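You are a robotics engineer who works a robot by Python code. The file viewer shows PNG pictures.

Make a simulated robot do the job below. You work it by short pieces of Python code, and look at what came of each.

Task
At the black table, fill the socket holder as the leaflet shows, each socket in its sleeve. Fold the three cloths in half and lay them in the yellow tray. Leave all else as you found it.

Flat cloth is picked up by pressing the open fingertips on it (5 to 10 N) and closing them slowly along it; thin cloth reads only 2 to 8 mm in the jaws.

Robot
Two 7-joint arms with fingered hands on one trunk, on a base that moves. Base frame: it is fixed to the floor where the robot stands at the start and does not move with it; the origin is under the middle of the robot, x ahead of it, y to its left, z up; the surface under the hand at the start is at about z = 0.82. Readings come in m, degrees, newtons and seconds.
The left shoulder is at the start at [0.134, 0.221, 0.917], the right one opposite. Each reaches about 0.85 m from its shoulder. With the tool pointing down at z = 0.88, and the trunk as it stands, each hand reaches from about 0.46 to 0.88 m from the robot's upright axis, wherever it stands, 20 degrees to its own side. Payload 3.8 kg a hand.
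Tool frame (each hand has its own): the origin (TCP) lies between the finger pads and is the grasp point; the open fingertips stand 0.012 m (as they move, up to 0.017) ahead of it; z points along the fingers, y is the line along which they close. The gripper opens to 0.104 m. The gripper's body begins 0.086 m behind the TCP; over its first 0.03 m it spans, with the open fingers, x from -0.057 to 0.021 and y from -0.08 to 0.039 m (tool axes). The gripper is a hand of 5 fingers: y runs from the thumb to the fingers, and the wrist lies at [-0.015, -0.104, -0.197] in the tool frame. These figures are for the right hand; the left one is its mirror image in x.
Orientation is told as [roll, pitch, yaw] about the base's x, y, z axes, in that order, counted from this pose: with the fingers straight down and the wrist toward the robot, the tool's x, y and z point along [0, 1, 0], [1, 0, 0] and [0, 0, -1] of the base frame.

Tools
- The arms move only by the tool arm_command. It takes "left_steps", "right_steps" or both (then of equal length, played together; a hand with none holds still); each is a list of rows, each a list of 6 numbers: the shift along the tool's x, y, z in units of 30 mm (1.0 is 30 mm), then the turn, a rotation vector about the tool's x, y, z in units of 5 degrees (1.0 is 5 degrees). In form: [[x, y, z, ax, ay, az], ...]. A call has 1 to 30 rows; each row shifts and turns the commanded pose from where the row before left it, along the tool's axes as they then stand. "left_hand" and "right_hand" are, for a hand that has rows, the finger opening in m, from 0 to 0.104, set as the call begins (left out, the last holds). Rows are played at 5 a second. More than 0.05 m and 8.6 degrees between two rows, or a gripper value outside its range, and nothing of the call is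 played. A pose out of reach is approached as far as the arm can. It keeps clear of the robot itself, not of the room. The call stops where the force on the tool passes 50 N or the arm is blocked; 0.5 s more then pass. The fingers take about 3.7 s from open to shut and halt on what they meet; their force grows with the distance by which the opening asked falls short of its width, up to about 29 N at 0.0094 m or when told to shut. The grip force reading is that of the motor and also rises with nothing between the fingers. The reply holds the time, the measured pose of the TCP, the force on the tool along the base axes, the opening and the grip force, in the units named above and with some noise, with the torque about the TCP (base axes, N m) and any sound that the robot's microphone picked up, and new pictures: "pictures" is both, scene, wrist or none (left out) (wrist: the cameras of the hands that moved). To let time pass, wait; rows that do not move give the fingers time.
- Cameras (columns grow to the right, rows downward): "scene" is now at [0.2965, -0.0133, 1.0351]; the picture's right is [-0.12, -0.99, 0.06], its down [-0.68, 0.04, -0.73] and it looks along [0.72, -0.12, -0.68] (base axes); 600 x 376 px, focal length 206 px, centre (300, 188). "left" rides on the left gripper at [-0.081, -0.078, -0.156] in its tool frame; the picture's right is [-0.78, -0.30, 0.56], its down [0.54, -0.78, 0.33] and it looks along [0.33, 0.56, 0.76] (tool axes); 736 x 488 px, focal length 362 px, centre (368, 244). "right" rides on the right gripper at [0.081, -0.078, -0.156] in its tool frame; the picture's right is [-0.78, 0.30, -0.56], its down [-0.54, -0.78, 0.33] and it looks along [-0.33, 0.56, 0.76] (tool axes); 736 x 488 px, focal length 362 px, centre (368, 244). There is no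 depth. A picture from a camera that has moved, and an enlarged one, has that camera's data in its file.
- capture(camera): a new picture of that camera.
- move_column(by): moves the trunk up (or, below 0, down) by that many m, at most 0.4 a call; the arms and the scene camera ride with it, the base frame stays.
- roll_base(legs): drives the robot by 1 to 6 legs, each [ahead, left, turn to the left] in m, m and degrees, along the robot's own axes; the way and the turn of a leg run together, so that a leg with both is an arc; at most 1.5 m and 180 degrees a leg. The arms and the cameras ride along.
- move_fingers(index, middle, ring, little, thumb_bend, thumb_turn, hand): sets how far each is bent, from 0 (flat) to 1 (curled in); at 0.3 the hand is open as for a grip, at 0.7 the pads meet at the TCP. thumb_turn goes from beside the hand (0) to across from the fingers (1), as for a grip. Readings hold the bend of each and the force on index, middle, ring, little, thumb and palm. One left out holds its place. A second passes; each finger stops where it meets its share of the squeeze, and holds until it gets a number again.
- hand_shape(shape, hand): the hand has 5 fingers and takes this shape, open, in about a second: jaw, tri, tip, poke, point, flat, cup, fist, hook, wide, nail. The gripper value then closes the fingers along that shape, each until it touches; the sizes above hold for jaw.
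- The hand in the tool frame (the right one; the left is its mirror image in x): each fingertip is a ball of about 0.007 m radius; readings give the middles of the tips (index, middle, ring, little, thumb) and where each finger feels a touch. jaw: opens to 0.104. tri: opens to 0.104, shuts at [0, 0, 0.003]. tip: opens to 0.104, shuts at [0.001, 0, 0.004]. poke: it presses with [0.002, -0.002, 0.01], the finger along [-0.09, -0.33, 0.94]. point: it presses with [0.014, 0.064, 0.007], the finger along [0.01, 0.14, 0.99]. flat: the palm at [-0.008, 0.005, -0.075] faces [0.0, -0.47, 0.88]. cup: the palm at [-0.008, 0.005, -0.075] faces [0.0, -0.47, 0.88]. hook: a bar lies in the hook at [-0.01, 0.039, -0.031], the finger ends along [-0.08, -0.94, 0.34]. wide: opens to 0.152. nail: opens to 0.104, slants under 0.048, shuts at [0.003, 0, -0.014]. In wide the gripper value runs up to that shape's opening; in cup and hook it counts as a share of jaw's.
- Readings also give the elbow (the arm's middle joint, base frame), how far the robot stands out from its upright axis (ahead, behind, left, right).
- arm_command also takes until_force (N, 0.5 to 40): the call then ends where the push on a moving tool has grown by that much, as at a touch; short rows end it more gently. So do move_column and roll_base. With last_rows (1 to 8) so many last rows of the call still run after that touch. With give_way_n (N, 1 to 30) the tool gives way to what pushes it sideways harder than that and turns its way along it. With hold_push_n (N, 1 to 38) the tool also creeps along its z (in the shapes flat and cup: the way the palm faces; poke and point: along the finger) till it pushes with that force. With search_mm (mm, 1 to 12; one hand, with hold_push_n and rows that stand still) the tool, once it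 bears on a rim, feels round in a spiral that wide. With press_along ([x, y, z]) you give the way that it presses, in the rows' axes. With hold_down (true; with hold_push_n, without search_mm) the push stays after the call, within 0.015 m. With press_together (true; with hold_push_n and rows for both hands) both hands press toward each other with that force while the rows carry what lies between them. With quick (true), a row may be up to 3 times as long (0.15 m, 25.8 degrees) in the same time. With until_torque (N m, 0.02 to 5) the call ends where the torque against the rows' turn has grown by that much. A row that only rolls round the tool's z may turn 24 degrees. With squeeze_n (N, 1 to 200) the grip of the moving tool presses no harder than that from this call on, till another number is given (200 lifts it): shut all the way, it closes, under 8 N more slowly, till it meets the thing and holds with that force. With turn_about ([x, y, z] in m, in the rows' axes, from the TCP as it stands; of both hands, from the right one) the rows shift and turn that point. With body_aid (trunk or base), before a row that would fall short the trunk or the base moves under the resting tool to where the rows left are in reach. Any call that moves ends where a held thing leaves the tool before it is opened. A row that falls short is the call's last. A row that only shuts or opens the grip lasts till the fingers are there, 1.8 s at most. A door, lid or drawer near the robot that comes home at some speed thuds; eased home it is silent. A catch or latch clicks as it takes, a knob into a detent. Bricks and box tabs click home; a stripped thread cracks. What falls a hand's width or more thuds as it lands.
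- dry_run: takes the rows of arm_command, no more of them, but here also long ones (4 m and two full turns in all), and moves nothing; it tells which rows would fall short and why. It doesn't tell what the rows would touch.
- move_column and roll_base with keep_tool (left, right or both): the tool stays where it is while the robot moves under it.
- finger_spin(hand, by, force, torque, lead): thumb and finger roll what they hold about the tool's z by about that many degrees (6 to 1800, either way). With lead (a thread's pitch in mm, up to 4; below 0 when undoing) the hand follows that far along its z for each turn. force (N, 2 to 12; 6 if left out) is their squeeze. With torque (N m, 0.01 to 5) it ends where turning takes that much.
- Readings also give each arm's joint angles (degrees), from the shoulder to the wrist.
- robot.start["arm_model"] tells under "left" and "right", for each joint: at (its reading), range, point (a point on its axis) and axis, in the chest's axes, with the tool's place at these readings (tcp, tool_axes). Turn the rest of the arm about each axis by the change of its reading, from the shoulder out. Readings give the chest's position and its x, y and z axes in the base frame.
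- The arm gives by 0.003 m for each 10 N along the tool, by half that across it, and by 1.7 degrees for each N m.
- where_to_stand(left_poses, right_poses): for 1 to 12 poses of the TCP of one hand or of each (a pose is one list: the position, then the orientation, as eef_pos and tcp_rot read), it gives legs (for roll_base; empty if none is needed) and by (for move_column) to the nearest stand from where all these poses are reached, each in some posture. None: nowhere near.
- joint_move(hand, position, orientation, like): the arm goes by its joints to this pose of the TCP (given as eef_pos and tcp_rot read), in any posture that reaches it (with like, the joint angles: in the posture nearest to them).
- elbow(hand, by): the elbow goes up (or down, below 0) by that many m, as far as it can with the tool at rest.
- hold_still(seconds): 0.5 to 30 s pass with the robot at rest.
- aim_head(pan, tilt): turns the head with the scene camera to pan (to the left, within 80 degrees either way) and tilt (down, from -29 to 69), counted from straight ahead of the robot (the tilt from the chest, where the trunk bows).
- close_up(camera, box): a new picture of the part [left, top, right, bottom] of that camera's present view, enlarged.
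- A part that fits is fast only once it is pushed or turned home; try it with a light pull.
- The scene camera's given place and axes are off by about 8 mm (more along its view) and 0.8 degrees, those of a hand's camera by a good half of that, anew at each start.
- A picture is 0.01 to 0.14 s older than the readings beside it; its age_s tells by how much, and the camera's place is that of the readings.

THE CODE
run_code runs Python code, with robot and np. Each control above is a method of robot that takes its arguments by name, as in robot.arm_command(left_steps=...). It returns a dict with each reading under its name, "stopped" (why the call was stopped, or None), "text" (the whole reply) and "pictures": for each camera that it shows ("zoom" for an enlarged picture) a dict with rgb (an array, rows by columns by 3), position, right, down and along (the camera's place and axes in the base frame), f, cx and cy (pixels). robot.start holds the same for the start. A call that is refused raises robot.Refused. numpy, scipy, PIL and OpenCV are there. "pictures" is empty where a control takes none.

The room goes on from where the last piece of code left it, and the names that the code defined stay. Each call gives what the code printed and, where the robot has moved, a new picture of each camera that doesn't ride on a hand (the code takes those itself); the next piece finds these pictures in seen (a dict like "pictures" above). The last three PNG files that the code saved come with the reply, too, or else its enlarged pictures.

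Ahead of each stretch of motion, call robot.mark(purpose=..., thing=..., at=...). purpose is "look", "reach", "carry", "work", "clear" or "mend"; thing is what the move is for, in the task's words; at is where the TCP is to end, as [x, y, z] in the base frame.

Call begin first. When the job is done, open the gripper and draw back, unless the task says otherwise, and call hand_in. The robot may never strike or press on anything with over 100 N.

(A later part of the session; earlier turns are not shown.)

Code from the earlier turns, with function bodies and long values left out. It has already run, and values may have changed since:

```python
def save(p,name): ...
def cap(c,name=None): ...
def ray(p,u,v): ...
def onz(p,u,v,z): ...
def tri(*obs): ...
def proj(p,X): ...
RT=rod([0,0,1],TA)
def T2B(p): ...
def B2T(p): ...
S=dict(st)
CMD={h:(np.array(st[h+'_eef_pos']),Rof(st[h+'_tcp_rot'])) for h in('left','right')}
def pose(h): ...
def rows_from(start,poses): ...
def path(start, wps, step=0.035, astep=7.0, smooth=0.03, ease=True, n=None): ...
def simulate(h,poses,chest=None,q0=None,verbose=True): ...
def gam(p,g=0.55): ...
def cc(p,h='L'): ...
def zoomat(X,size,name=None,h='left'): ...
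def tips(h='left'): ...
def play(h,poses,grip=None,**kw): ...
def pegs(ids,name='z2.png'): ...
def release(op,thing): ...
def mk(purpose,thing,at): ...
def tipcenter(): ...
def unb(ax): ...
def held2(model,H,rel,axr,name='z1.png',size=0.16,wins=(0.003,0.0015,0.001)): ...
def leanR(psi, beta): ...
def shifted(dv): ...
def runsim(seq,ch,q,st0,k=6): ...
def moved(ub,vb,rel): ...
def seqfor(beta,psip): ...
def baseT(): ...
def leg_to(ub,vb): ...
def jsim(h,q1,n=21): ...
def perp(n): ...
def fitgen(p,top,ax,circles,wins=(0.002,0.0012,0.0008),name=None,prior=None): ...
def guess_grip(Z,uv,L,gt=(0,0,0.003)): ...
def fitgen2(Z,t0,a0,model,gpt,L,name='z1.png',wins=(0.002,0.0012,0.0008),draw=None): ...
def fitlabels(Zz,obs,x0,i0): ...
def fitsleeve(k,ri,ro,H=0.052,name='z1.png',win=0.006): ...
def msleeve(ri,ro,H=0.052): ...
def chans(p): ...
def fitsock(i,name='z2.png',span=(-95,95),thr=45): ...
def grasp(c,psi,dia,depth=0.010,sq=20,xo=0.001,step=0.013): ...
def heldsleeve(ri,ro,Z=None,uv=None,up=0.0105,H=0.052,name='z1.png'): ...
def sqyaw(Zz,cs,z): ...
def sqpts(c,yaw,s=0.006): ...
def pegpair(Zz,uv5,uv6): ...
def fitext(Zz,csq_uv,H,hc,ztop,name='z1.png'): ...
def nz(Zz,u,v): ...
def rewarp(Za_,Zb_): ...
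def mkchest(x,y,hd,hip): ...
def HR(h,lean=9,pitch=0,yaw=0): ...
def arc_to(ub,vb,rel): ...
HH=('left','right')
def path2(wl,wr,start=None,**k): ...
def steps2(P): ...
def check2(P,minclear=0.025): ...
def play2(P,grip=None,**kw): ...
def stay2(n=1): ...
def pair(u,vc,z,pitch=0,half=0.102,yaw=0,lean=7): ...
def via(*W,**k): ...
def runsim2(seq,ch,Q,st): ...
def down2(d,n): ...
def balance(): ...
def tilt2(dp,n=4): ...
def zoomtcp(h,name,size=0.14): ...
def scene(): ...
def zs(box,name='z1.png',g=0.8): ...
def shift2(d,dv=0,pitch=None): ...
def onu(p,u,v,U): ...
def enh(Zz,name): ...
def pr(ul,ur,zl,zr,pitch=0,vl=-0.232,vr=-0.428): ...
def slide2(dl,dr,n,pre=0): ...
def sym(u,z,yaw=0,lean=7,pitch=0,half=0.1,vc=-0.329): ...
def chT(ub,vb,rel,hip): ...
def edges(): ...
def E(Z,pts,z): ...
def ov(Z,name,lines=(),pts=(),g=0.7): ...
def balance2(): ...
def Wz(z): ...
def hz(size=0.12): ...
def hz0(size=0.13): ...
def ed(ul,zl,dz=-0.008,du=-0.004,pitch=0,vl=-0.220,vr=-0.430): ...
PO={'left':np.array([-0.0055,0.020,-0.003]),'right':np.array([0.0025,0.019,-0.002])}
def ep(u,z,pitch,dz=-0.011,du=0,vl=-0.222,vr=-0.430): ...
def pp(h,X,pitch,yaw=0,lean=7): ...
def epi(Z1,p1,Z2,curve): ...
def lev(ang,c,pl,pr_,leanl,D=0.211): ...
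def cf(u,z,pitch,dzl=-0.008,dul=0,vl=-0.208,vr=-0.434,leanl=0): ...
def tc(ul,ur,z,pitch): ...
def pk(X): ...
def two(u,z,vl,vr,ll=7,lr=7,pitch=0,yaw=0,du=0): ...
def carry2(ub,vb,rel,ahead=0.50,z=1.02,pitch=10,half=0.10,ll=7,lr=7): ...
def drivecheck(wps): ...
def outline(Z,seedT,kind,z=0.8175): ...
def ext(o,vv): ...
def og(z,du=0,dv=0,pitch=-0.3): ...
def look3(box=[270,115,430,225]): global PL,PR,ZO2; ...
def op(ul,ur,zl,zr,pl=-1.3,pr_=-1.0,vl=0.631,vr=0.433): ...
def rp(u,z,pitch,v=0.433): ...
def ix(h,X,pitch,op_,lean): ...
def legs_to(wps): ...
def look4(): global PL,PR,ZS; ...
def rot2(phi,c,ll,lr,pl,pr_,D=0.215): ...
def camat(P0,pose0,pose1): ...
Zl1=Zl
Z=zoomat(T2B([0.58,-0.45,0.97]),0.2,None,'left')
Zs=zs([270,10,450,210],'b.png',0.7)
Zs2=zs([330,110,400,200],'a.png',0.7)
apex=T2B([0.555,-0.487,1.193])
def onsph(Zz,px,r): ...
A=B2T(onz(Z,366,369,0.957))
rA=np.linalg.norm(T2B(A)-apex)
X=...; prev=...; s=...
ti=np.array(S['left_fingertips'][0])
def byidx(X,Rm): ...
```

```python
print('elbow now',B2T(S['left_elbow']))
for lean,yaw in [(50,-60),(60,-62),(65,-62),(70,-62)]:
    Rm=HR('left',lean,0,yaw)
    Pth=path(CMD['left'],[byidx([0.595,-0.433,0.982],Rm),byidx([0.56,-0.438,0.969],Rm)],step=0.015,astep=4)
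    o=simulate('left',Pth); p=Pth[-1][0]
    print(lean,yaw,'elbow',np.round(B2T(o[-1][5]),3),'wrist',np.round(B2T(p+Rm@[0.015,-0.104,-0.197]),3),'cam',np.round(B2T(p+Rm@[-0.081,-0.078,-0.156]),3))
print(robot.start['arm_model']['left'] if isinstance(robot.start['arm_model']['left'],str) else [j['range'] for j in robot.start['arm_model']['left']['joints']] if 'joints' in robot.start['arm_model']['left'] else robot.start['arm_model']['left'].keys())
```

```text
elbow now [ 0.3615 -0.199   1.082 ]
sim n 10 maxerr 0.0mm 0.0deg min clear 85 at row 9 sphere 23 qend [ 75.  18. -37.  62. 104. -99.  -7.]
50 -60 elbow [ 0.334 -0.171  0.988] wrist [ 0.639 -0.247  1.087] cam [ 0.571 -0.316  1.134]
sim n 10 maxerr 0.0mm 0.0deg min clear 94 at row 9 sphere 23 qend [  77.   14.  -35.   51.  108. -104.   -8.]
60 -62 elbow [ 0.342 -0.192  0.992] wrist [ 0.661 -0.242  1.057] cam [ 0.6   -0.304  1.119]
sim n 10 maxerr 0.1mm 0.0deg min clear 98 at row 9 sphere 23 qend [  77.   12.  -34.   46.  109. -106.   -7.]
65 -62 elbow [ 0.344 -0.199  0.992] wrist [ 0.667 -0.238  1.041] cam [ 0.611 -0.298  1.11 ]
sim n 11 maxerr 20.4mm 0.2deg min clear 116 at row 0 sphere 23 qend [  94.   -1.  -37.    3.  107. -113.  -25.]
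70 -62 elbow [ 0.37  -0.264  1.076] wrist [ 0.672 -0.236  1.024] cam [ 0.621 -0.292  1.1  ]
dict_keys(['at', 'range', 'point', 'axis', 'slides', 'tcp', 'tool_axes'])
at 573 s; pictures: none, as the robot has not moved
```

```python
RL=HR('left',60,0,-62)
mk('reach','orange cloth',byidx([0.56,-0.438,0.969],RL)[0])
Pth=path(CMD['left'],[byidx([0.595,-0.432,0.980],RL)],step=0.014,astep=4)
r=play('left',Pth+[Pth[-1]])
print(r['stopped'],[np.round(B2T(t),4) for t in tips('left')])
PLd=cc(cap('left'),'L'); save(gam(PLd,0.7),'a.png')
Zl3=zoomat(T2B([0.575,-0.428,0.972]),0.13,None,'left'); save(gam(Zl3,0.7),'b.png')
Zs3=zs([320,110,400,200],'c.png',0.7)
```

```text
None [array([ 0.5951, -0.4319,  0.98  ]), array([ 0.6261, -0.3867,  0.9985]), array([ 0.6375, -0.3759,  0.988 ]), array([ 0.6466, -0.3703,  0.9817]), array([ 0.5743, -0.3919,  0.9811])]
at 576 s; pictures: scene, a.png, b.png, c.png
```

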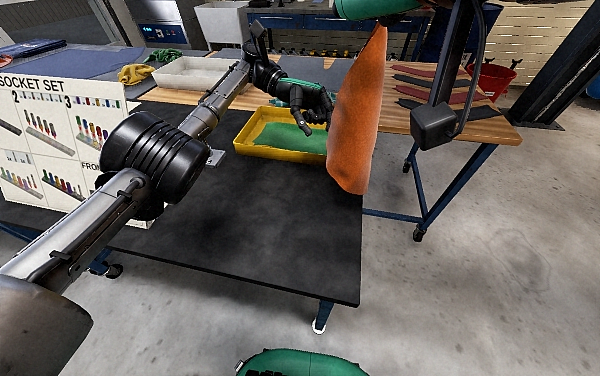

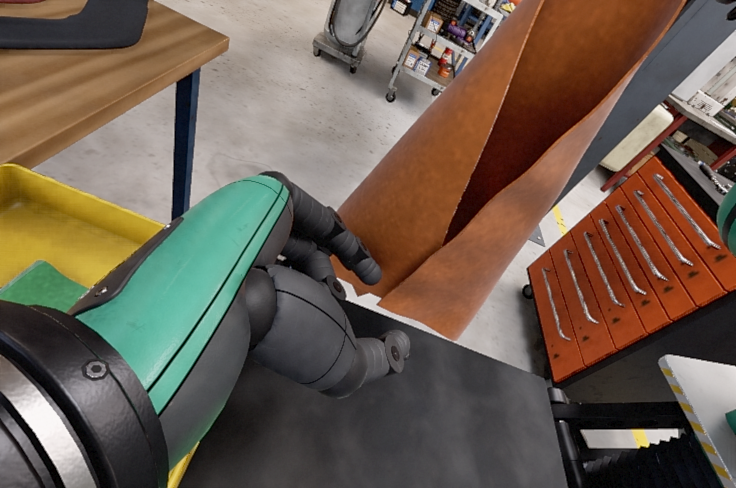

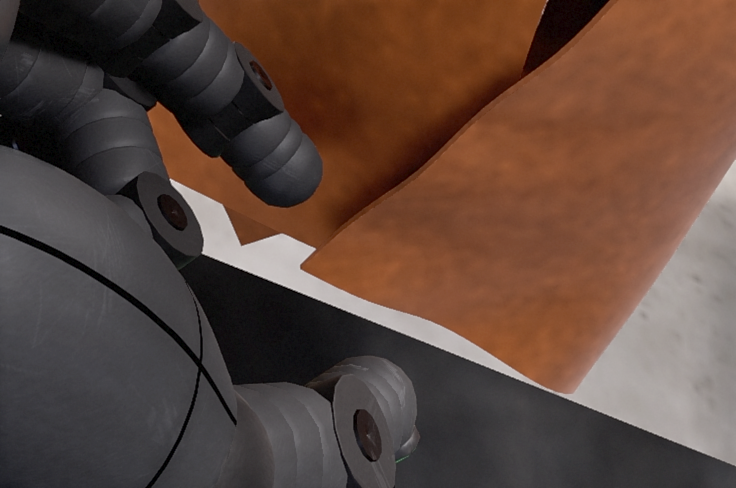

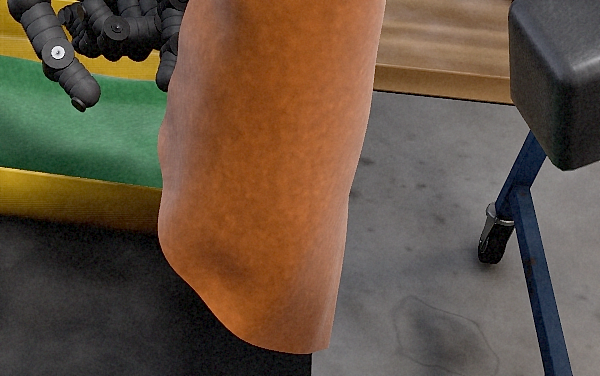

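```python
x,e=tri((Z,366,369),(Zl3,300,266)); print('A',B2T(x),e)
for px in [(340,230),(400,183),(460,128)]:
    print(px,epi(Zl3,px,Z,[(366,369),(397,325),(435,297),(470,262),(495,243),(540,185),(570,150),(600,122),(680,25)]))
print('bottom',epi(Zl3,(370,298),Z,[(366,369),(420,377),(470,375),(530,385),(585,397)]))
print('tips px',[np.round(proj(Zl3,t)) for t in tips('left')],[np.round(proj(Zs3,t)) for t in tips('left')], np.round(proj(Zs3,x)))
print('B bottom',epi(Zl3,(280,235),Z,[(397,325),(300,288),(225,250),(197,200)]))
```

```text
A [ 0.5782 -0.4234  0.9609] [0.0065, 0.0065]
(340, 230) (0.0007, array([-0.3486, -2.819 , -1.777 ]), array([611., 109.]))
(400, 183) (0.0, array([ 0.3001, -1.1007,  0.2979]), array([619.,  99.]))
(460, 128) (0.0001, array([ 0.3775, -0.8903,  0.5871]), array([644.,  68.]))
bottom (0.0005, array([ 0.5745, -0.4146,  0.9746]), array([366., 369.]))
tips px [array([288., 160.]), array([ 73., 240.]), array([-56., 317.]), array([-149.,  351.]), array([376., 402.])] [array([174.,  81.]), array([98.,  9.]), array([82., 16.]), array([75., 17.]), array([90., 93.])] [151. 129.]
B bottom (0.0001, array([ 0.5855, -0.4412,  0.9495]), array([330., 299.]))
at 576 s; pictures: none, as the robot has not moved
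```

```python
print(onsph(Zl3,(300,266),rA))
for zz in [0.975,0.965,0.957,0.95,0.94]:
    X=onz(Zl3,300,266,zz); print(zz,np.round(B2T(X),4), np.round(proj(Zs3,X)))
for px,r in [((340,230),rA-0.017),((400,183),rA-0.038),((460,128),rA-0.06),((370,298),np.hypot(rA,0.018)),((440,325),np.hypot(rA,0.035))]: print(px,np.round(onsph(Zl3,px,r),4))
for px,r in [((280,235),0.262),((180,185),0.267)]: print('B',px,np.round(onsph(Zl3,px,r),4))
Zs4=zs([310,115,350,160],'a.png',0.6)
ov(Zs4,'a.png',pts=[(B2T(onz(Zl3,300,266,zz)),'cyan') for zz in [0.975,0.965,0.957,0.95,0.94]]+[(B2T(t),'red') for t in tips('left')])
PR=cc(cap('right'),'R'); ov(PR,'b.png',pts=[(B2T(onz(Zl3,300,266,zz)),'cyan') for zz in [0.975,0.957,0.94]]+[(B2T(t),'red') for t in tips('left')])
print(S['left_finger forces'],S['left_wrist_force'])
```

```text
[ 0.5822 -0.4311  0.9556]
0.975 [ 0.588  -0.4155  0.975 ] [140.  94.]
0.965 [ 0.585  -0.4235  0.965 ] [153. 115.]
0.957 [ 0.5826 -0.4299  0.957 ] [164. 132.]
0.95 [ 0.5805 -0.4355  0.95  ] [173. 146.]
0.94 [ 0.5775 -0.4436  0.94  ] [186. 167.]
(340, 230) [ 0.582  -0.4266  0.9744]
(400, 183) [ 0.5819 -0.4187  0.999 ]
(460, 128) [ 0.5899 -0.3954  1.0356]
(370, 298) [ 0.5668 -0.4319  0.9535]
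(440, 325) [ 0.5506 -0.4342  0.9508]
B (280, 235) [ 0.5815 -0.4537  0.9345]
B (180, 185) [ 0.6047 -0.458   0.9323]
[0.0, 0.0, 0.0, 0.0, 0.0, 0.1] [0.1, -0.2, 0.5]
at 576 s; pictures: a.png, b.png
```

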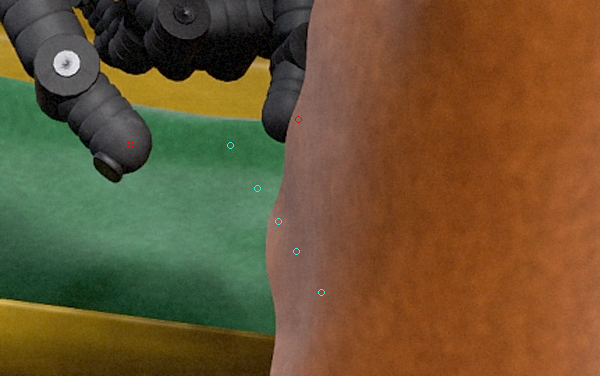

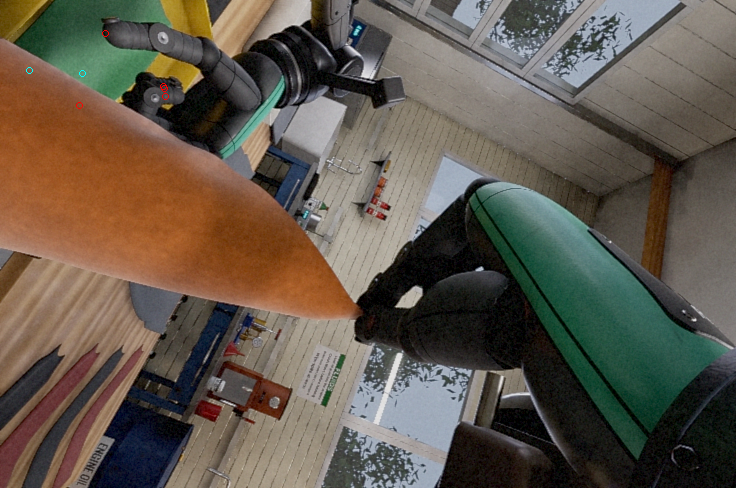

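```python
Pth=path(CMD['left'],[byidx([0.594,-0.441,0.977],RL),byidx([0.581,-0.443,0.973],RL)],step=0.006,astep=4,smooth=0.004)
r=play('left',Pth+[Pth[-1]])
print(r['stopped'],[np.round(B2T(t),4) for t in tips('left')],S['left_finger forces'])
Zl4=zoomat(T2B([0.575,-0.432,0.968]),0.13,None,'left'); save(gam(Zl4,0.7),'b.png')
Zs4=zs([310,115,350,160],'a.png',0.6)
print(onsph(Zl4,(300,266),rA))
```

```text
None [array([ 0.5809, -0.4433,  0.973 ]), array([ 0.6123, -0.3984,  0.9917]), array([ 0.6238, -0.3877,  0.9812]), array([ 0.6329, -0.3822,  0.9749]), array([ 0.5604, -0.4031,  0.9743])] [0.0, 0.1, 0.0, 0.0, 0.0, 0.0]
[ 0.5834 -0.432   0.9555]
at 577 s; pictures: scene, b.png, a.png
```

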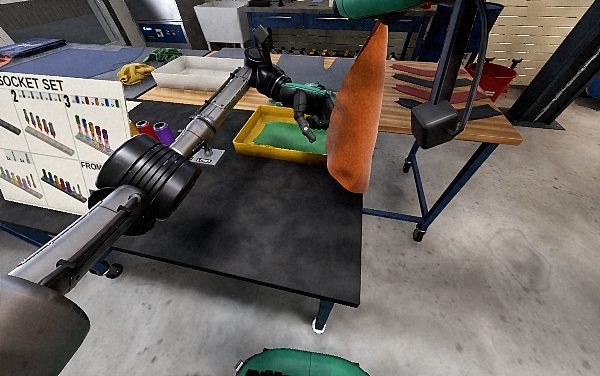

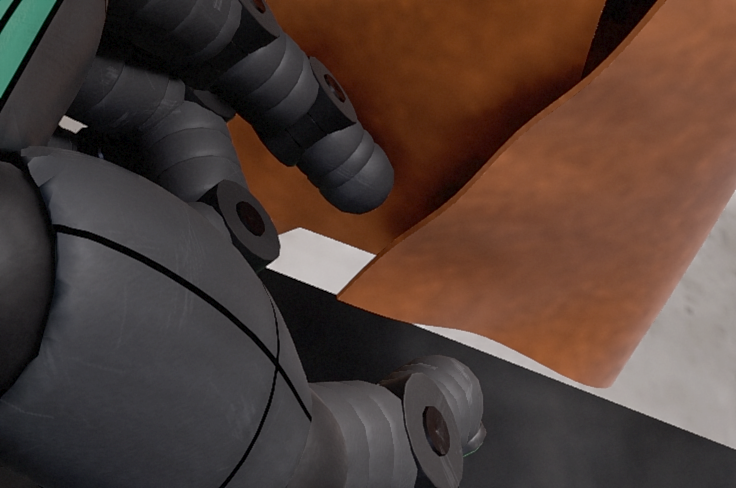

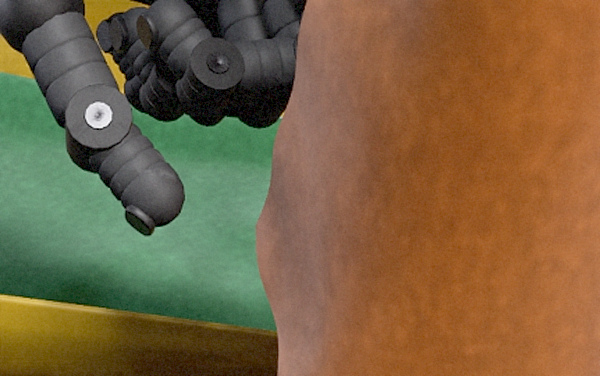

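```python
print('A before',onsph(Zl4,(338,298),rA))
Pth=path(CMD['left'],[byidx([0.561,-0.442,0.970],RL)],step=0.006,astep=4,smooth=0.004)
r=play('left',Pth+[Pth[-1]])
print(r['stopped'],[np.round(B2T(t),4) for t in tips('left')],S['left_finger forces'])
Zl5=zoomat(T2B([0.562,-0.432,0.968]),0.12,None,'left'); save(gam(Zl5,0.7),'b.png')
Zs5=zs([310,115,350,160],'a.png',0.6)
print([np.round(proj(Zl5,t)) for t in tips('left')])
```

```text
A before [ 0.5752 -0.4284  0.9555]
None [array([ 0.5609, -0.4418,  0.9701]), array([ 0.5923, -0.3969,  0.9887]), array([ 0.6037, -0.3862,  0.9782]), array([ 0.6129, -0.3807,  0.9719]), array([ 0.5404, -0.4016,  0.9712])] [0.0, 0.0, 0.0, 0.1, 0.1, 0.0]
[array([392., 196.]), array([171., 278.]), array([ 40., 357.]), array([-56., 393.]), array([481., 444.])]
at 579 s; pictures: scene, b.png, a.png
```

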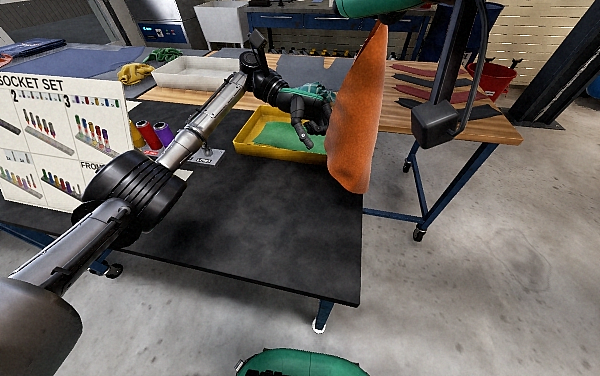

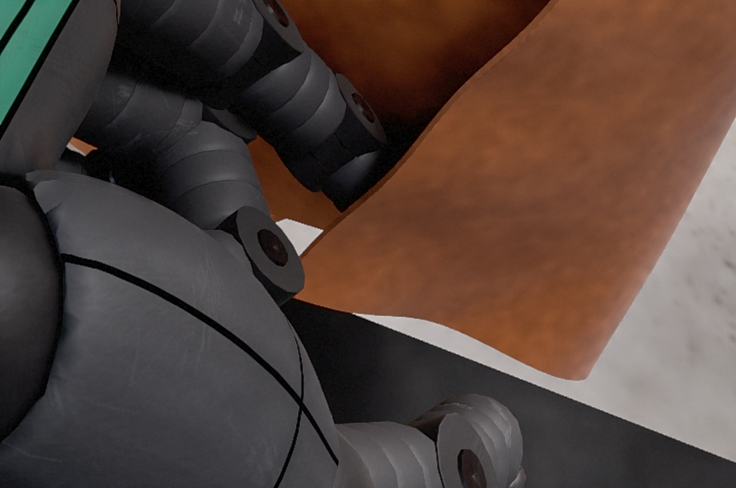

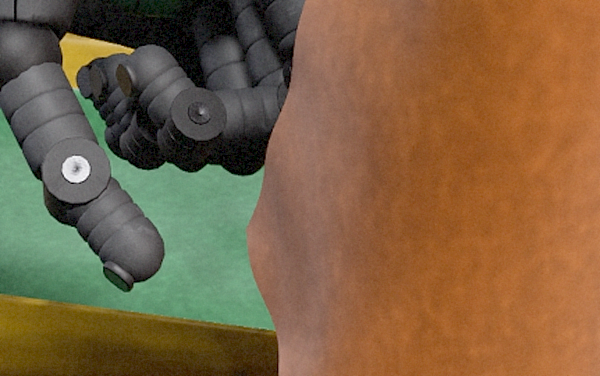

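```python
A5=onsph(Zl5,(278,292),rA); print('A',A5, 'edge',onsph(Zl5,(340,215),rA-0.02),'bottom',onsph(Zl5,(360,314),np.hypot(rA,0.018)))
tgt=(T2B([0.557,-0.427,0.970]),RL)
Pth=path(CMD['left'],[tgt],n=4)
r=play('left',Pth+[tgt]*6,grip=0.0,squeeze_n=12)
print(r['stopped'],S['left_opening'],S['left_grip_force'],S['left_finger forces'],[np.round(B2T(t),4) for t in tips('left')])
Zl6=zoomat(T2B([0.557,-0.428,0.970]),0.12,None,'left'); save(gam(Zl6,0.7),'b.png')
Zs6=zs([300,100,370,180],'a.png',0.6)
```

```text
A [ 0.5727 -0.4255  0.9561] edge [ 0.57   -0.4287  0.9758] bottom [ 0.5578 -0.429   0.9539]
None 0.0 12.1 [0.0, 0.0, 0.0, 0.0, 0.1, 0.0] [array([ 0.5554, -0.4318,  0.9692]), array([ 0.5999, -0.4007,  0.9881]), array([ 0.6108, -0.3904,  0.9782]), array([ 0.6203, -0.3854,  0.9714]), array([ 0.5497, -0.4197,  0.9682])]
at 582 s; pictures: scene, b.png, a.png
```

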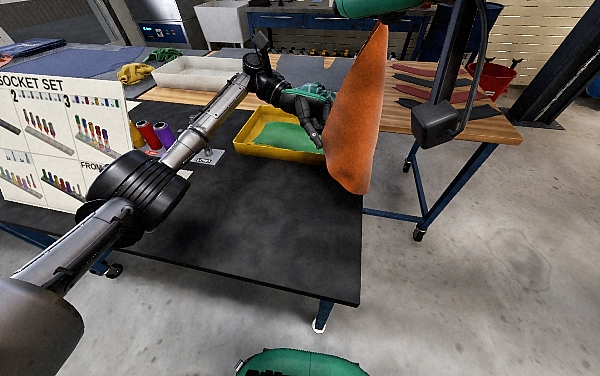

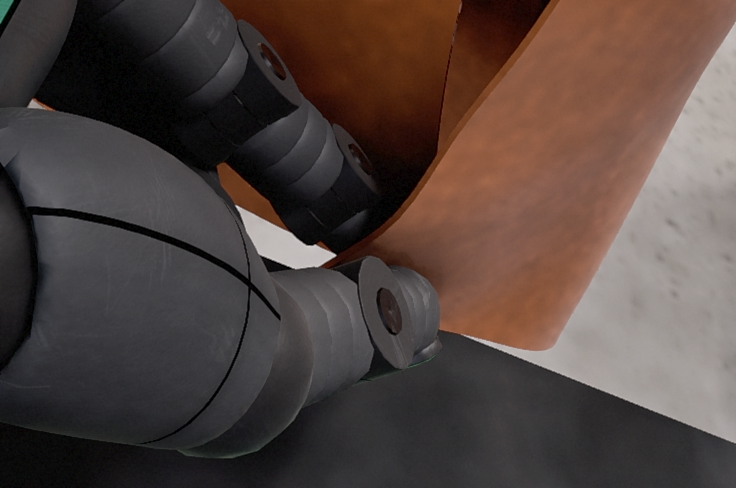

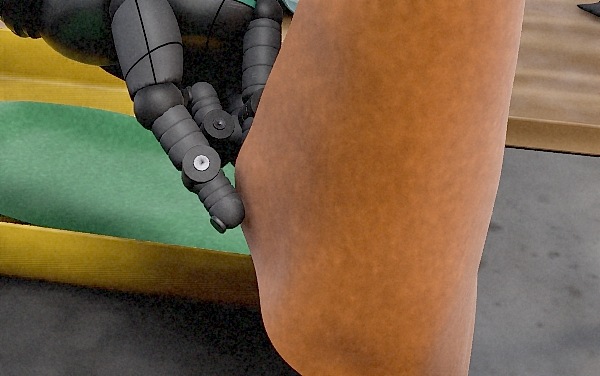

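```python
for h in HH:
    f=S[h+'_fingertips']; print(h,(np.array(f[0])+np.array(f[4]))/2); PO[h]=np.array([0,0,0.004])
def W(L,Rr): return {'left':pp('left',L[0],L[1],L[2],L[3]),'right':pp('right',Rr[0],Rr[1],Rr[2],Rr[3])}
P=via(W(([0.56,-0.335,1.025],2,-44,42),([0.56,-0.482,1.195],2,54,-55)),
      W(([0.58,-0.252,1.095],7,-21,19),([0.58,-0.462,1.18],7,26,-26)),
      W(([0.615,-0.208,1.125],14,0,2),([0.615,-0.436,1.13],14,0,1)),step=0.016,astep=5.5)
print(len(P['left']))
def pin(h,x): return x[0]+x[1]@PO[h]
print(np.round([np.linalg.norm(pin('left',a)-pin('right',b)) for a,b in zip(P['left'],P['right'])],3))
print('cams',np.round([np.linalg.norm(a[0]+a[1]@[-0.081,-0.078,-0.156]-b[0]-b[1]@[0.081,-0.078,-0.156]) for a,b in zip(P['left'],P['right'])],3))
print(check2(P))
for h in HH:
    o=simulate(h,P[h],verbose=False); print(h,[np.round(B2T(x[5]),2).tolist() for x in o[::4]]); print([np.round(x[4]).astype(int).tolist() for x in o[::4]])
```

```text
left [-0.001  -0.0035  0.0037]
right [0.0004 0.0005 0.0046]
21
[0.222 0.221 0.22  0.22  0.22  0.22  0.219 0.218 0.216 0.215 0.215 0.216
 0.217 0.218 0.219 0.219 0.22  0.222 0.224 0.227 0.228]
cams [0.311 0.303 0.293 0.283 0.271 0.259 0.245 0.229 0.213 0.196 0.18  0.165
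 0.152 0.139 0.127 0.116 0.104 0.094 0.084 0.077 0.075]
sim n 21 maxerr 0.1mm 0.0deg min clear 48 at row 7 sphere 17 qend [ 95.  51. -45. 100.  62. -87.  33.]
sim n 21 maxerr 0.1mm 0.0deg min clear 320 at row 20 sphere 11 qend [ 137.   20.  -97.   90. -106.   81. -104.]
['every row is in reach']
True
left [[0.34, -0.18, 1.0], [0.31, -0.12, 1.0], [0.29, -0.07, 1.02], [0.26, -0.04, 1.05], [0.25, -0.03, 1.07], [0.26, -0.04, 1.09]]
[[79, 17, -43, 52, 114, -99, -8], [78, 30, -40, 69, 110, -93, -2], [79, 40, -37, 81, 105, -88, 5], [83, 48, -37, 90, 94, -84, 13], [89, 52, -40, 97, 78, -84, 24], [95, 51, -45, 100, 62, -87, 33]]
right [[0.3, -0.86, 1.26], [0.31, -0.81, 1.28], [0.32, -0.78, 1.29], [0.33, -0.76, 1.28], [0.34, -0.76, 1.27], [0.35, -0.76, 1.25]]
[[148, 40, -101, 127, -128, 65, -171], [149, 30, -98, 113, -113, 76, -164], [147, 24, -97, 101, -105, 82, -154], [144, 20, -96, 91, -101, 85, -141], [141, 20, -96, 89, -102, 83, -121], [137, 20, -97, 90, -106, 81, -104]]
at 582 s; pictures: scene
```

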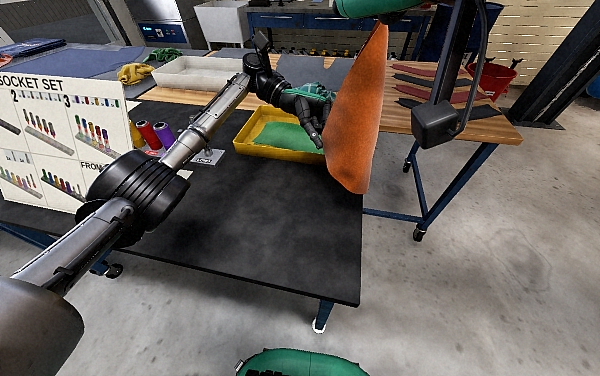

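```python
P=via(W(([0.578,-0.345,1.035],2,-44,42),([0.575,-0.492,1.205],2,54,-55)),
      W(([0.615,-0.262,1.11],7,-21,19),([0.612,-0.472,1.19],7,26,-26)),
      W(([0.665,-0.208,1.13],14,0,2),([0.665,-0.435,1.135],14,0,1)),step=0.016,astep=5.5)
print(len(P['left']),np.round([np.linalg.norm(pin('left',a)-pin('right',b)) for a,b in zip(P['left'],P['right'])],3))
ok=check2(P,0.05)
if ok:
    mk('carry','orange cloth',P['left'][-1][0])
    r=play2({h:P[h]+[P[h][-1]]*2 for h in HH})
    print(r['stopped'],B2T(S['left_elbow']))
    Zs=zs([200,20,420,200],'a.png',0.7)
    PL=cc(cap('left'),'L'); save(gam(PL,0.7),'b.png')
    PR=cc(cap('right'),'R'); save(gam(PR,0.7),'c.png')
```

```text
21 [0.223 0.221 0.221 0.221 0.221 0.221 0.22  0.218 0.216 0.214 0.214 0.214
 0.214 0.215 0.215 0.216 0.217 0.22  0.223 0.226 0.227]
sim n 21 maxerr 0.0mm 0.0deg min clear 55 at row 7 sphere 18 qend [ 99.  44. -50.  87.  60. -83.  28.]
sim n 21 maxerr 0.1mm 0.0deg min clear 323 at row 20 sphere 11 qend [ 135.   16.  -99.   78. -106.   76. -111.]
['every row is in reach']
left T [ 0.6652 -0.2076  1.1337] miss [ 1.1  0.1 -0.2] F [0.2, -0.6, 0.1] open 0.0 grip 11.6 ff [0.0, 0.0, 0.0, 0.0, 0.0, 0.0] q [99, 44, -49, 87, 60, -83, 28]
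right T [ 0.6644 -0.4347  1.1391] miss [0.4 0.3 0.2] F [0.0, 0.4, 0.2] open 0.0 grip 11.8 ff [0.0, 0.0, 0.0, 0.0, 0.1, 0.0] q [134, 16, -97, 78, -108, 77, -111]
None [ 0.2863 -0.0608  1.0991]
at 588 s; pictures: scene, a.png, b.png, c.png
```

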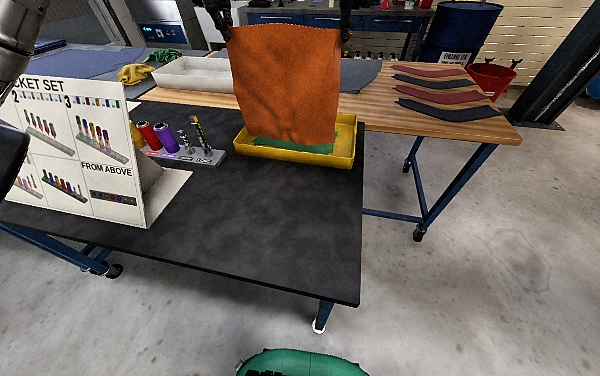

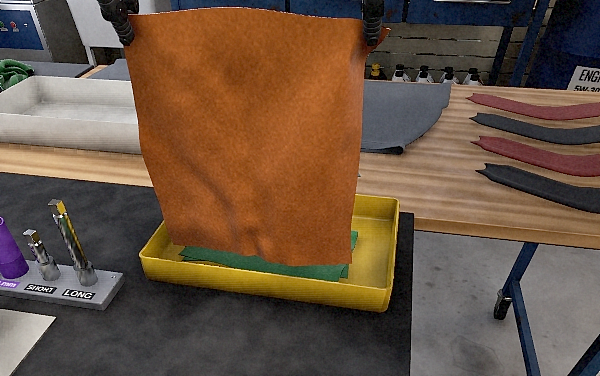

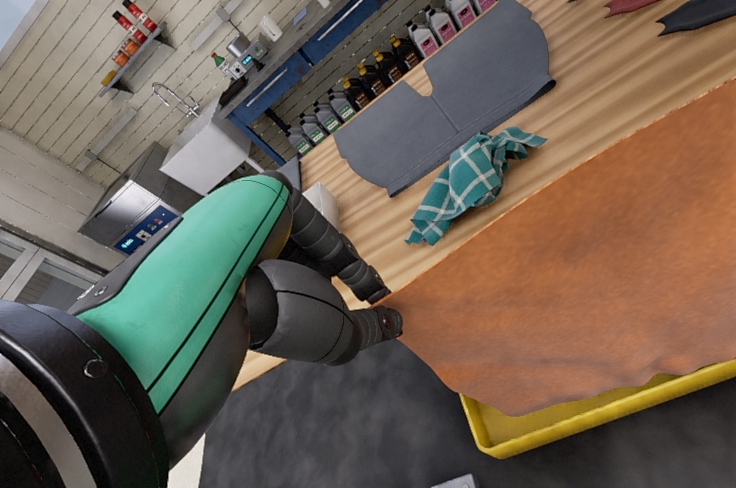

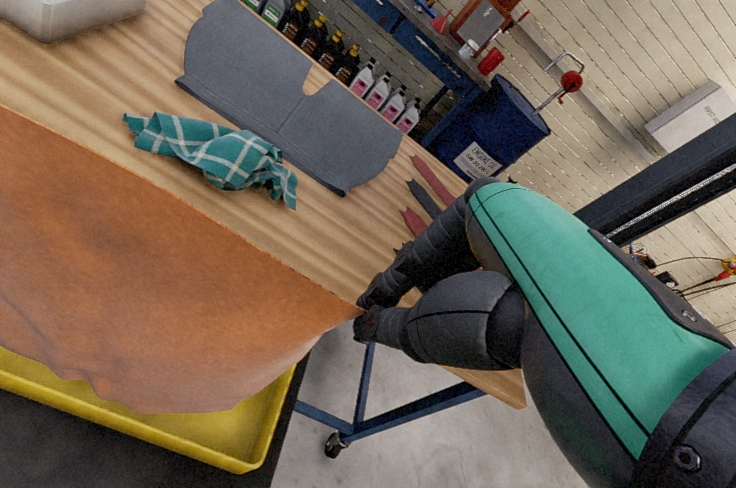

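```python
Zb=zs([235,110,355,170],'a.png',0.7)
ZL=zoomat(T2B([0.68,-0.22,0.89]),0.18,None,'left'); save(gam(ZL,0.7),'b.png')
ZR=zoomat(T2B([0.68,-0.43,0.89]),0.18,None,'right'); save(gam(ZR,0.7),'c.png')
```

```text
at 589 s; pictures: a.png, b.png, c.png
```

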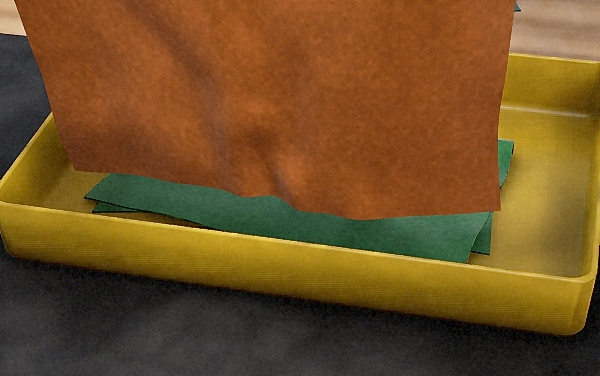

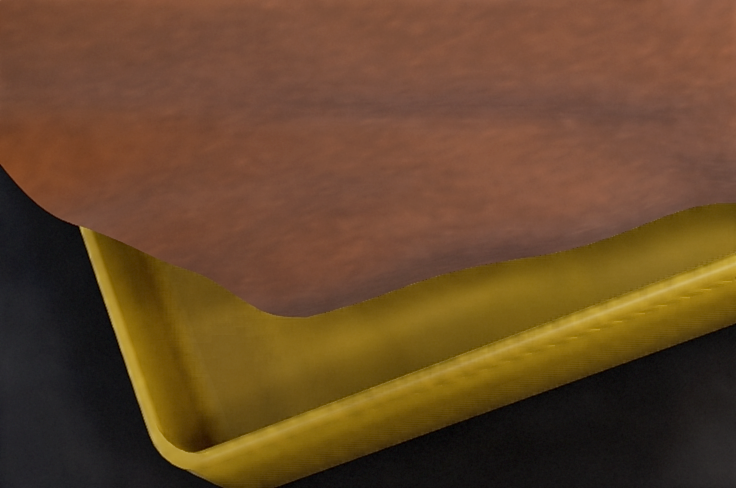

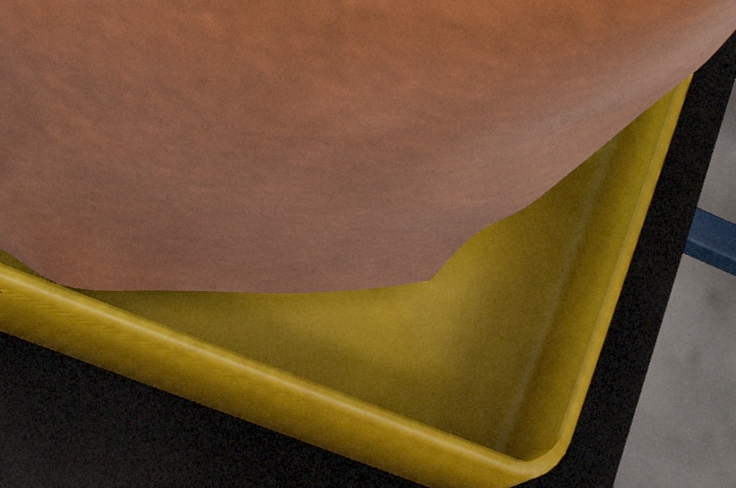

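```python
x,e=tri((Zb,500,210),(ZR,431,281)); print('BR',B2T(x),e)
print('BL',epi(Zb,(75,170),ZL,[(80,226),(200,275),(270,313),(300,318),(340,310),(450,272)]))
for zz in (0.875,0.88,0.885,0.89): print(zz,B2T(onz(Zb,75,170,zz)),B2T(onz(Zb,500,210,zz)),B2T(onz(Zb,265,197,zz)))
print('green corners',[np.round(B2T(onz(Zb,*p,0.826)),3) for p in [(84,197),(93,212),(491,254),(468,263),(514,142)]])
print([np.round(B2T(pin(h,pose(h))),4) for h in HH])
Zt=zs([205,5,265,60],'a.png',0.6); Zt2=zs([315,5,375,60],'b.png',0.6)
```

```text
BR [ 0.6796 -0.4464  0.8825] [0.002, 0.002]
BL (0.0, array([ 0.6737, -0.1975,  0.8813]), array([310., 316.]))
0.875 [ 0.6823 -0.1928  0.875 ] [ 0.6887 -0.4443  0.875 ] [ 0.6766 -0.3111  0.875 ]
0.88 [ 0.6754 -0.1965  0.88  ] [ 0.6818 -0.4445  0.88  ] [ 0.6698 -0.3132  0.88  ]
0.885 [ 0.6686 -0.2003  0.885 ] [ 0.6749 -0.4447  0.885 ] [ 0.6631 -0.3153  0.885 ]
0.89 [ 0.6617 -0.2041  0.89  ] [ 0.6679 -0.4449  0.89  ] [ 0.6563 -0.3174  0.89  ]
green corners [array([ 0.721, -0.173,  0.826]), array([ 0.707, -0.185,  0.826]), array([ 0.711, -0.442,  0.826]), array([ 0.7  , -0.429,  0.826]), array([ 0.836, -0.444,  0.826])]
[array([ 0.6661, -0.2077,  1.1298]), array([ 0.6654, -0.4346,  1.1352])]
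at 589 s; pictures: a.png, b.png
```

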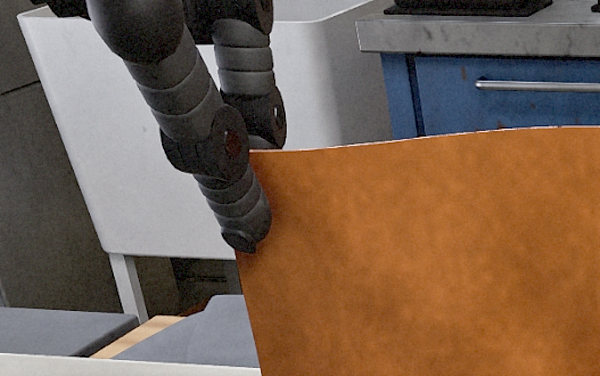

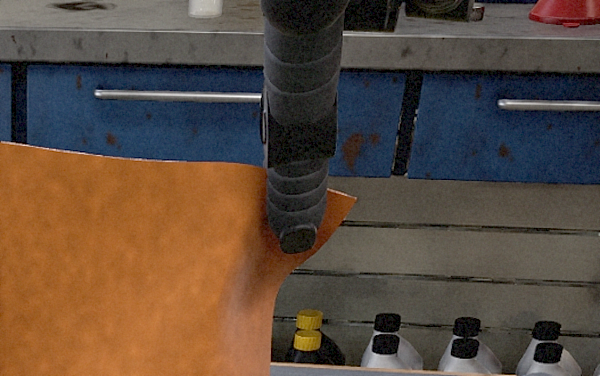

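```python
def cf2(u,z,pitch,dzl=-0.005,dul=0,vl=-0.206,vr=-0.433,ll=2,lr=1):
    return {'left':pp('left',[u+dul,vl,z+dzl],pitch,0,ll),'right':pp('right',[u,vr,z],pitch,0,lr)}
P=via(cf2(0.700,1.097,17,dul=0.003),cf2(0.735,1.074,20,dul=0.003),cf2(0.795,1.023,28),cf2(0.848,0.972,34),step=0.012)
print(len(P['left']))
ok=check2(P,0.04)
if ok:
    mk('work','orange cloth',P['left'][-1][0])
    r=play2({h:P[h]+[P[h][-1]] for h in HH})
    print(r['stopped'])
    Zb=zs([235,70,365,175],'a.png',0.7)
    ZL=zoomat(T2B([0.77,-0.22,0.84]),0.28,None,'left'); save(gam(ZL,0.7),'b.png')
    ZR=zoomat(T2B([0.77,-0.42,0.84]),0.28,None,'right'); save(gam(ZR,0.7),'c.png')
```

```text
22
sim n 22 maxerr 0.0mm 0.0deg min clear 55 at row 17 sphere 19 qend [ 84.  28. -56.  54.  39. -32.  25.]
sim n 22 maxerr 0.0mm 0.0deg min clear 294 at row 12 sphere 11 qend [ 110.    2. -112.   47. -141.   45.  -95.]
['every row is in reach']
left T [ 0.8447 -0.2059  0.9696] miss [-1.1  0.1 -0.7] F [0.2, -1.7, 0.4] open 0.0 grip 11.8 ff [0.1, 0.0, 0.1, 0.1, 0.0, 0.1] q [84, 28, -55, 55, 38, -33, 26]
right T [ 0.8446 -0.4327  0.9739] miss [-1.1  0.5 -1.4] F [0.0, 1.2, 0.0] open 0.0 grip 12.1 ff [0.1, 0.1, 0.0, 0.1, 0.0, 0.1] q [110, 3, -111, 47, -141, 45, -95]
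None
at 594 s; pictures: scene, a.png, b.png, c.png
```

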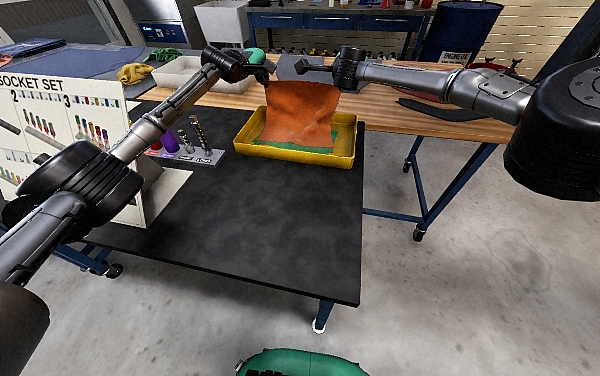

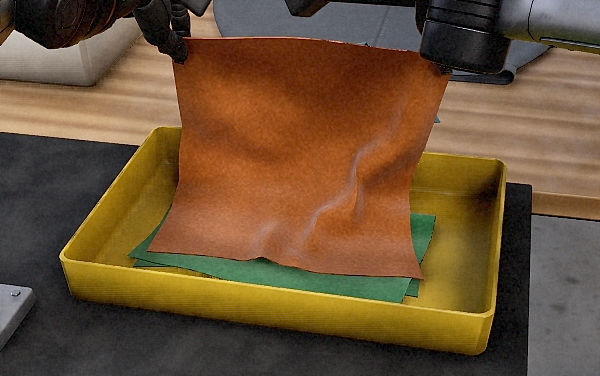

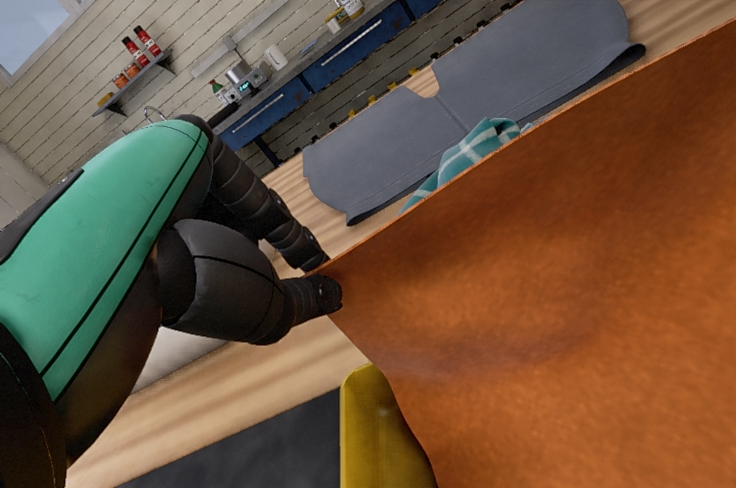

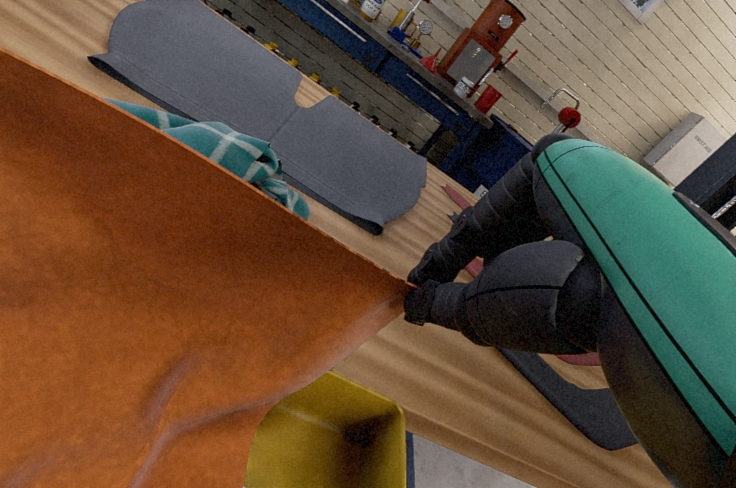

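```python
for p in [(148,252),(424,279),(262,259),(340,274)]: print(p,np.round(B2T(onz(Zb,*p,0.829)),4))
print('green',[np.round(B2T(onz(Zb,*p,0.826)),3) for p in [(128,255),(134,267),(418,297),(402,303),(436,215)]])
print('right edge',[np.round(B2T(onz(Zb,*p,0.83)),3) for p in [(415,250),(410,215)]],'left',[np.round(B2T(onz(Zb,*p,0.83)),3) for p in [(165,215),(176,190)]])
```

```text
(148, 252) [ 0.7264 -0.1923  0.829 ]
(424, 279) [ 0.7323 -0.4436  0.829 ]
(262, 259) [ 0.735  -0.2979  0.829 ]
(340, 274) [ 0.726  -0.3708  0.829 ]
green [array([ 0.723, -0.174,  0.826]), array([ 0.706, -0.186,  0.826]), array([ 0.711, -0.441,  0.826]), array([ 0.7  , -0.429,  0.826]), array([ 0.839, -0.445,  0.826])]
right edge [array([ 0.772, -0.431,  0.83 ]), array([ 0.828, -0.42 ,  0.83 ])] left [array([ 0.786, -0.188,  0.83 ]), array([ 0.831, -0.184,  0.83 ])]
at 594 s; pictures: none, as the robot has not moved
```

```python
kw=dict(vl=-0.202,vr=-0.429)
P=via(cf2(0.855,0.954,33,dul=-0.002,**kw),cf2(0.822,0.939,28,dul=-0.002,**kw),cf2(0.790,0.907,22,dzl=-0.003,**kw),cf2(0.770,0.880,18,dzl=-0.002,**kw),cf2(0.758,0.853,14,dzl=0,**kw),step=0.010,smooth=0.015)
print(len(P['left']))
ok=check2(P,0.04)
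if ok:
    mk('work','orange cloth',P['left'][-1][0])
    r=play2({h:P[h]+[P[h][-1]] for h in HH})
    print(r['stopped'])
    Zb=zs([235,95,365,175],'a.png',0.7)
    ZL=zoomat(T2B([0.75,-0.22,0.84]),0.16,None,'left'); save(gam(ZL,0.7),'b.png')
    ZR=zoomat(T2B([0.75,-0.42,0.84]),0.16,None,'right'); save(gam(ZR,0.7),'c.png')
```

```text
18
sim n 18 maxerr 0.1mm 0.0deg min clear 41 at row 17 sphere 19 qend [ 76.  37. -57.  70.  46. -49.  27.]
sim n 18 maxerr 0.1mm 0.0deg min clear 295 at row 12 sphere 11 qend [ 106.    8. -110.   62. -129.   54.  -99.]
['every row is in reach']
left T [ 0.757  -0.2016  0.8566] miss [ 0.   0.2 -0.3] F [0.3, -1.3, 0.3] open 0.0 grip 11.7 ff [0.1, 0.0, 0.1, 0.0, 0.0, 0.0] q [76, 37, -58, 70, 46, -49, 27]
right T [ 0.7578 -0.4294  0.8571] miss [ 0.7 -0.4  0.2] F [-0.1, 1.1, 0.1] open 0.0 grip 11.7 ff [0.0, 0.1, 0.0, 0.1, 0.1, 0.0] q [106, 8, -110, 62, -129, 54, -99]
None
at 598 s; pictures: scene, a.png, b.png, c.png
```

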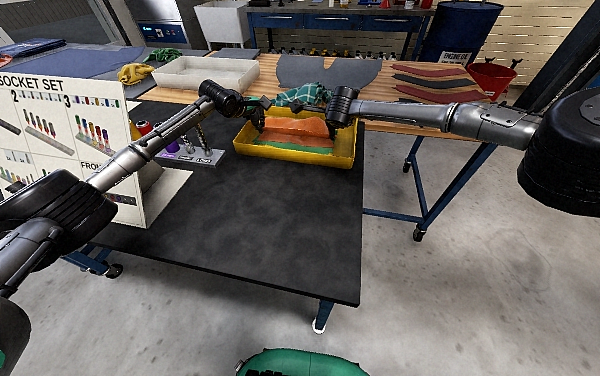

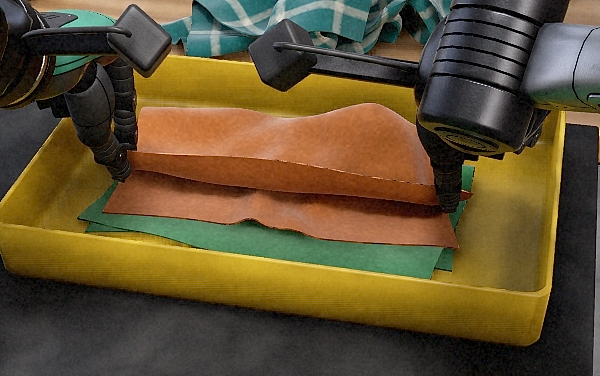

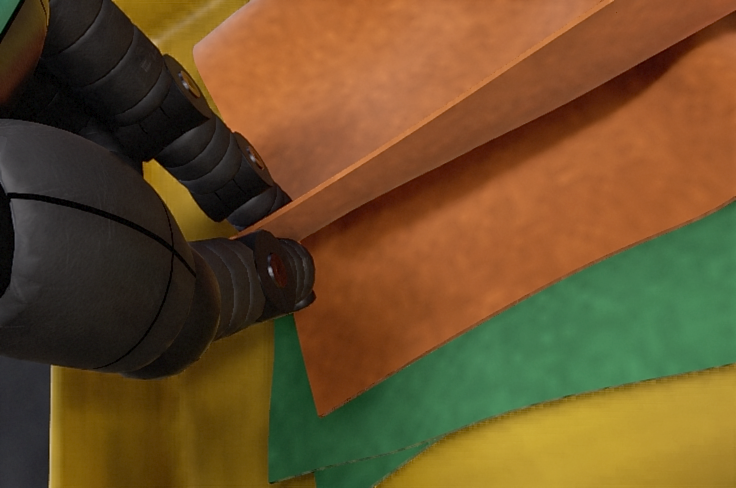

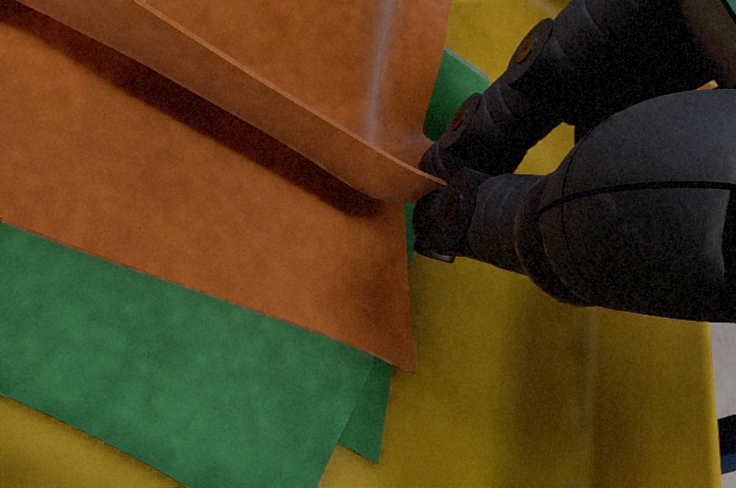

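```python
for n,a,b in [('UL',(ZL,232,237),(Zb,131,152)),('LL',(ZL,319,416),(Zb,103,213)),('UR',(ZR,445,182),(Zb,471,195)),('LR',(ZR,414,373),(Zb,458,248))]:
    x,e=tri(a,b); print(n,np.round(B2T(x),4),e)
top=[(131,152),(180,155),(240,156),(300,163),(360,173),(430,186),(471,195)]
for p in [(400,136),(520,60),(610,3)]: print('topL',epi(ZL,p,Zb,top))
for p in [(330,120),(220,55),(140,3)]: print('topR',epi(ZR,p,Zb,top))
print('flap base (silhouette)',[np.round(B2T(onz(Zb,*p,0.838)),3) for p in [(140,170),(200,182),(260,189),(330,196),(420,203)]])
print('flap base L',[np.round(B2T(onz(ZL,*p,0.84)),3) for p in [(310,235),(450,160),(620,80)]],'R',[np.round(B2T(onz(ZR,*p,0.84)),3) for p in [(380,200),(250,125),(100,45)]])
print('crease',[np.round(B2T(onz(Zb,*p,0.845)),3) for p in [(140,108),(220,108),(300,117),(370,103)]], np.round(B2T(onz(ZL,195,48,0.84)),3))
```

```text
UL [ 0.7447 -0.2086  0.8703] [0.0041, 0.0041]
LL [ 0.726  -0.1922  0.829 ] [0.0006, 0.0006]
UR [ 0.7869 -0.4435  0.8311] [0.0033, 0.0033]
LR [ 0.7337 -0.4428  0.8283] [0.0007, 0.0007]
topL (0.0002, array([ 0.7478, -0.243 ,  0.8682]), array([175., 155.]))
topL (0.0001, array([ 0.7449, -0.2687,  0.8723]), array([209., 155.]))
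topL (0.0002, array([ 0.7427, -0.2855,  0.8754]), array([232., 156.]))
topR (0.0001, array([ 0.7581, -0.3951,  0.8598]), array([396., 180.]))
topR (0.0, array([ 0.7547, -0.3693,  0.8643]), array([358., 173.]))
topR (0.0001, array([ 0.7545, -0.3524,  0.8657]), array([333., 169.]))
flap base (silhouette) [array([ 0.77 , -0.206,  0.838]), array([ 0.763, -0.253,  0.838]), array([ 0.762, -0.298,  0.838]), array([ 0.763, -0.349,  0.838]), array([ 0.766, -0.412,  0.838])]
flap base L [array([ 0.761, -0.207,  0.84 ]), array([ 0.76 , -0.244,  0.84 ]), array([ 0.756, -0.281,  0.84 ])] R [array([ 0.762, -0.42 ,  0.84 ]), array([ 0.762, -0.385,  0.84 ]), array([ 0.762, -0.351,  0.84 ])]
crease [array([ 0.842, -0.182,  0.845]), array([ 0.853, -0.244,  0.845]), array([ 0.851, -0.308,  0.845]), array([ 0.881, -0.357,  0.845])] [ 0.847 -0.185  0.84 ]
at 598 s; pictures: none, as the robot has not moved
```

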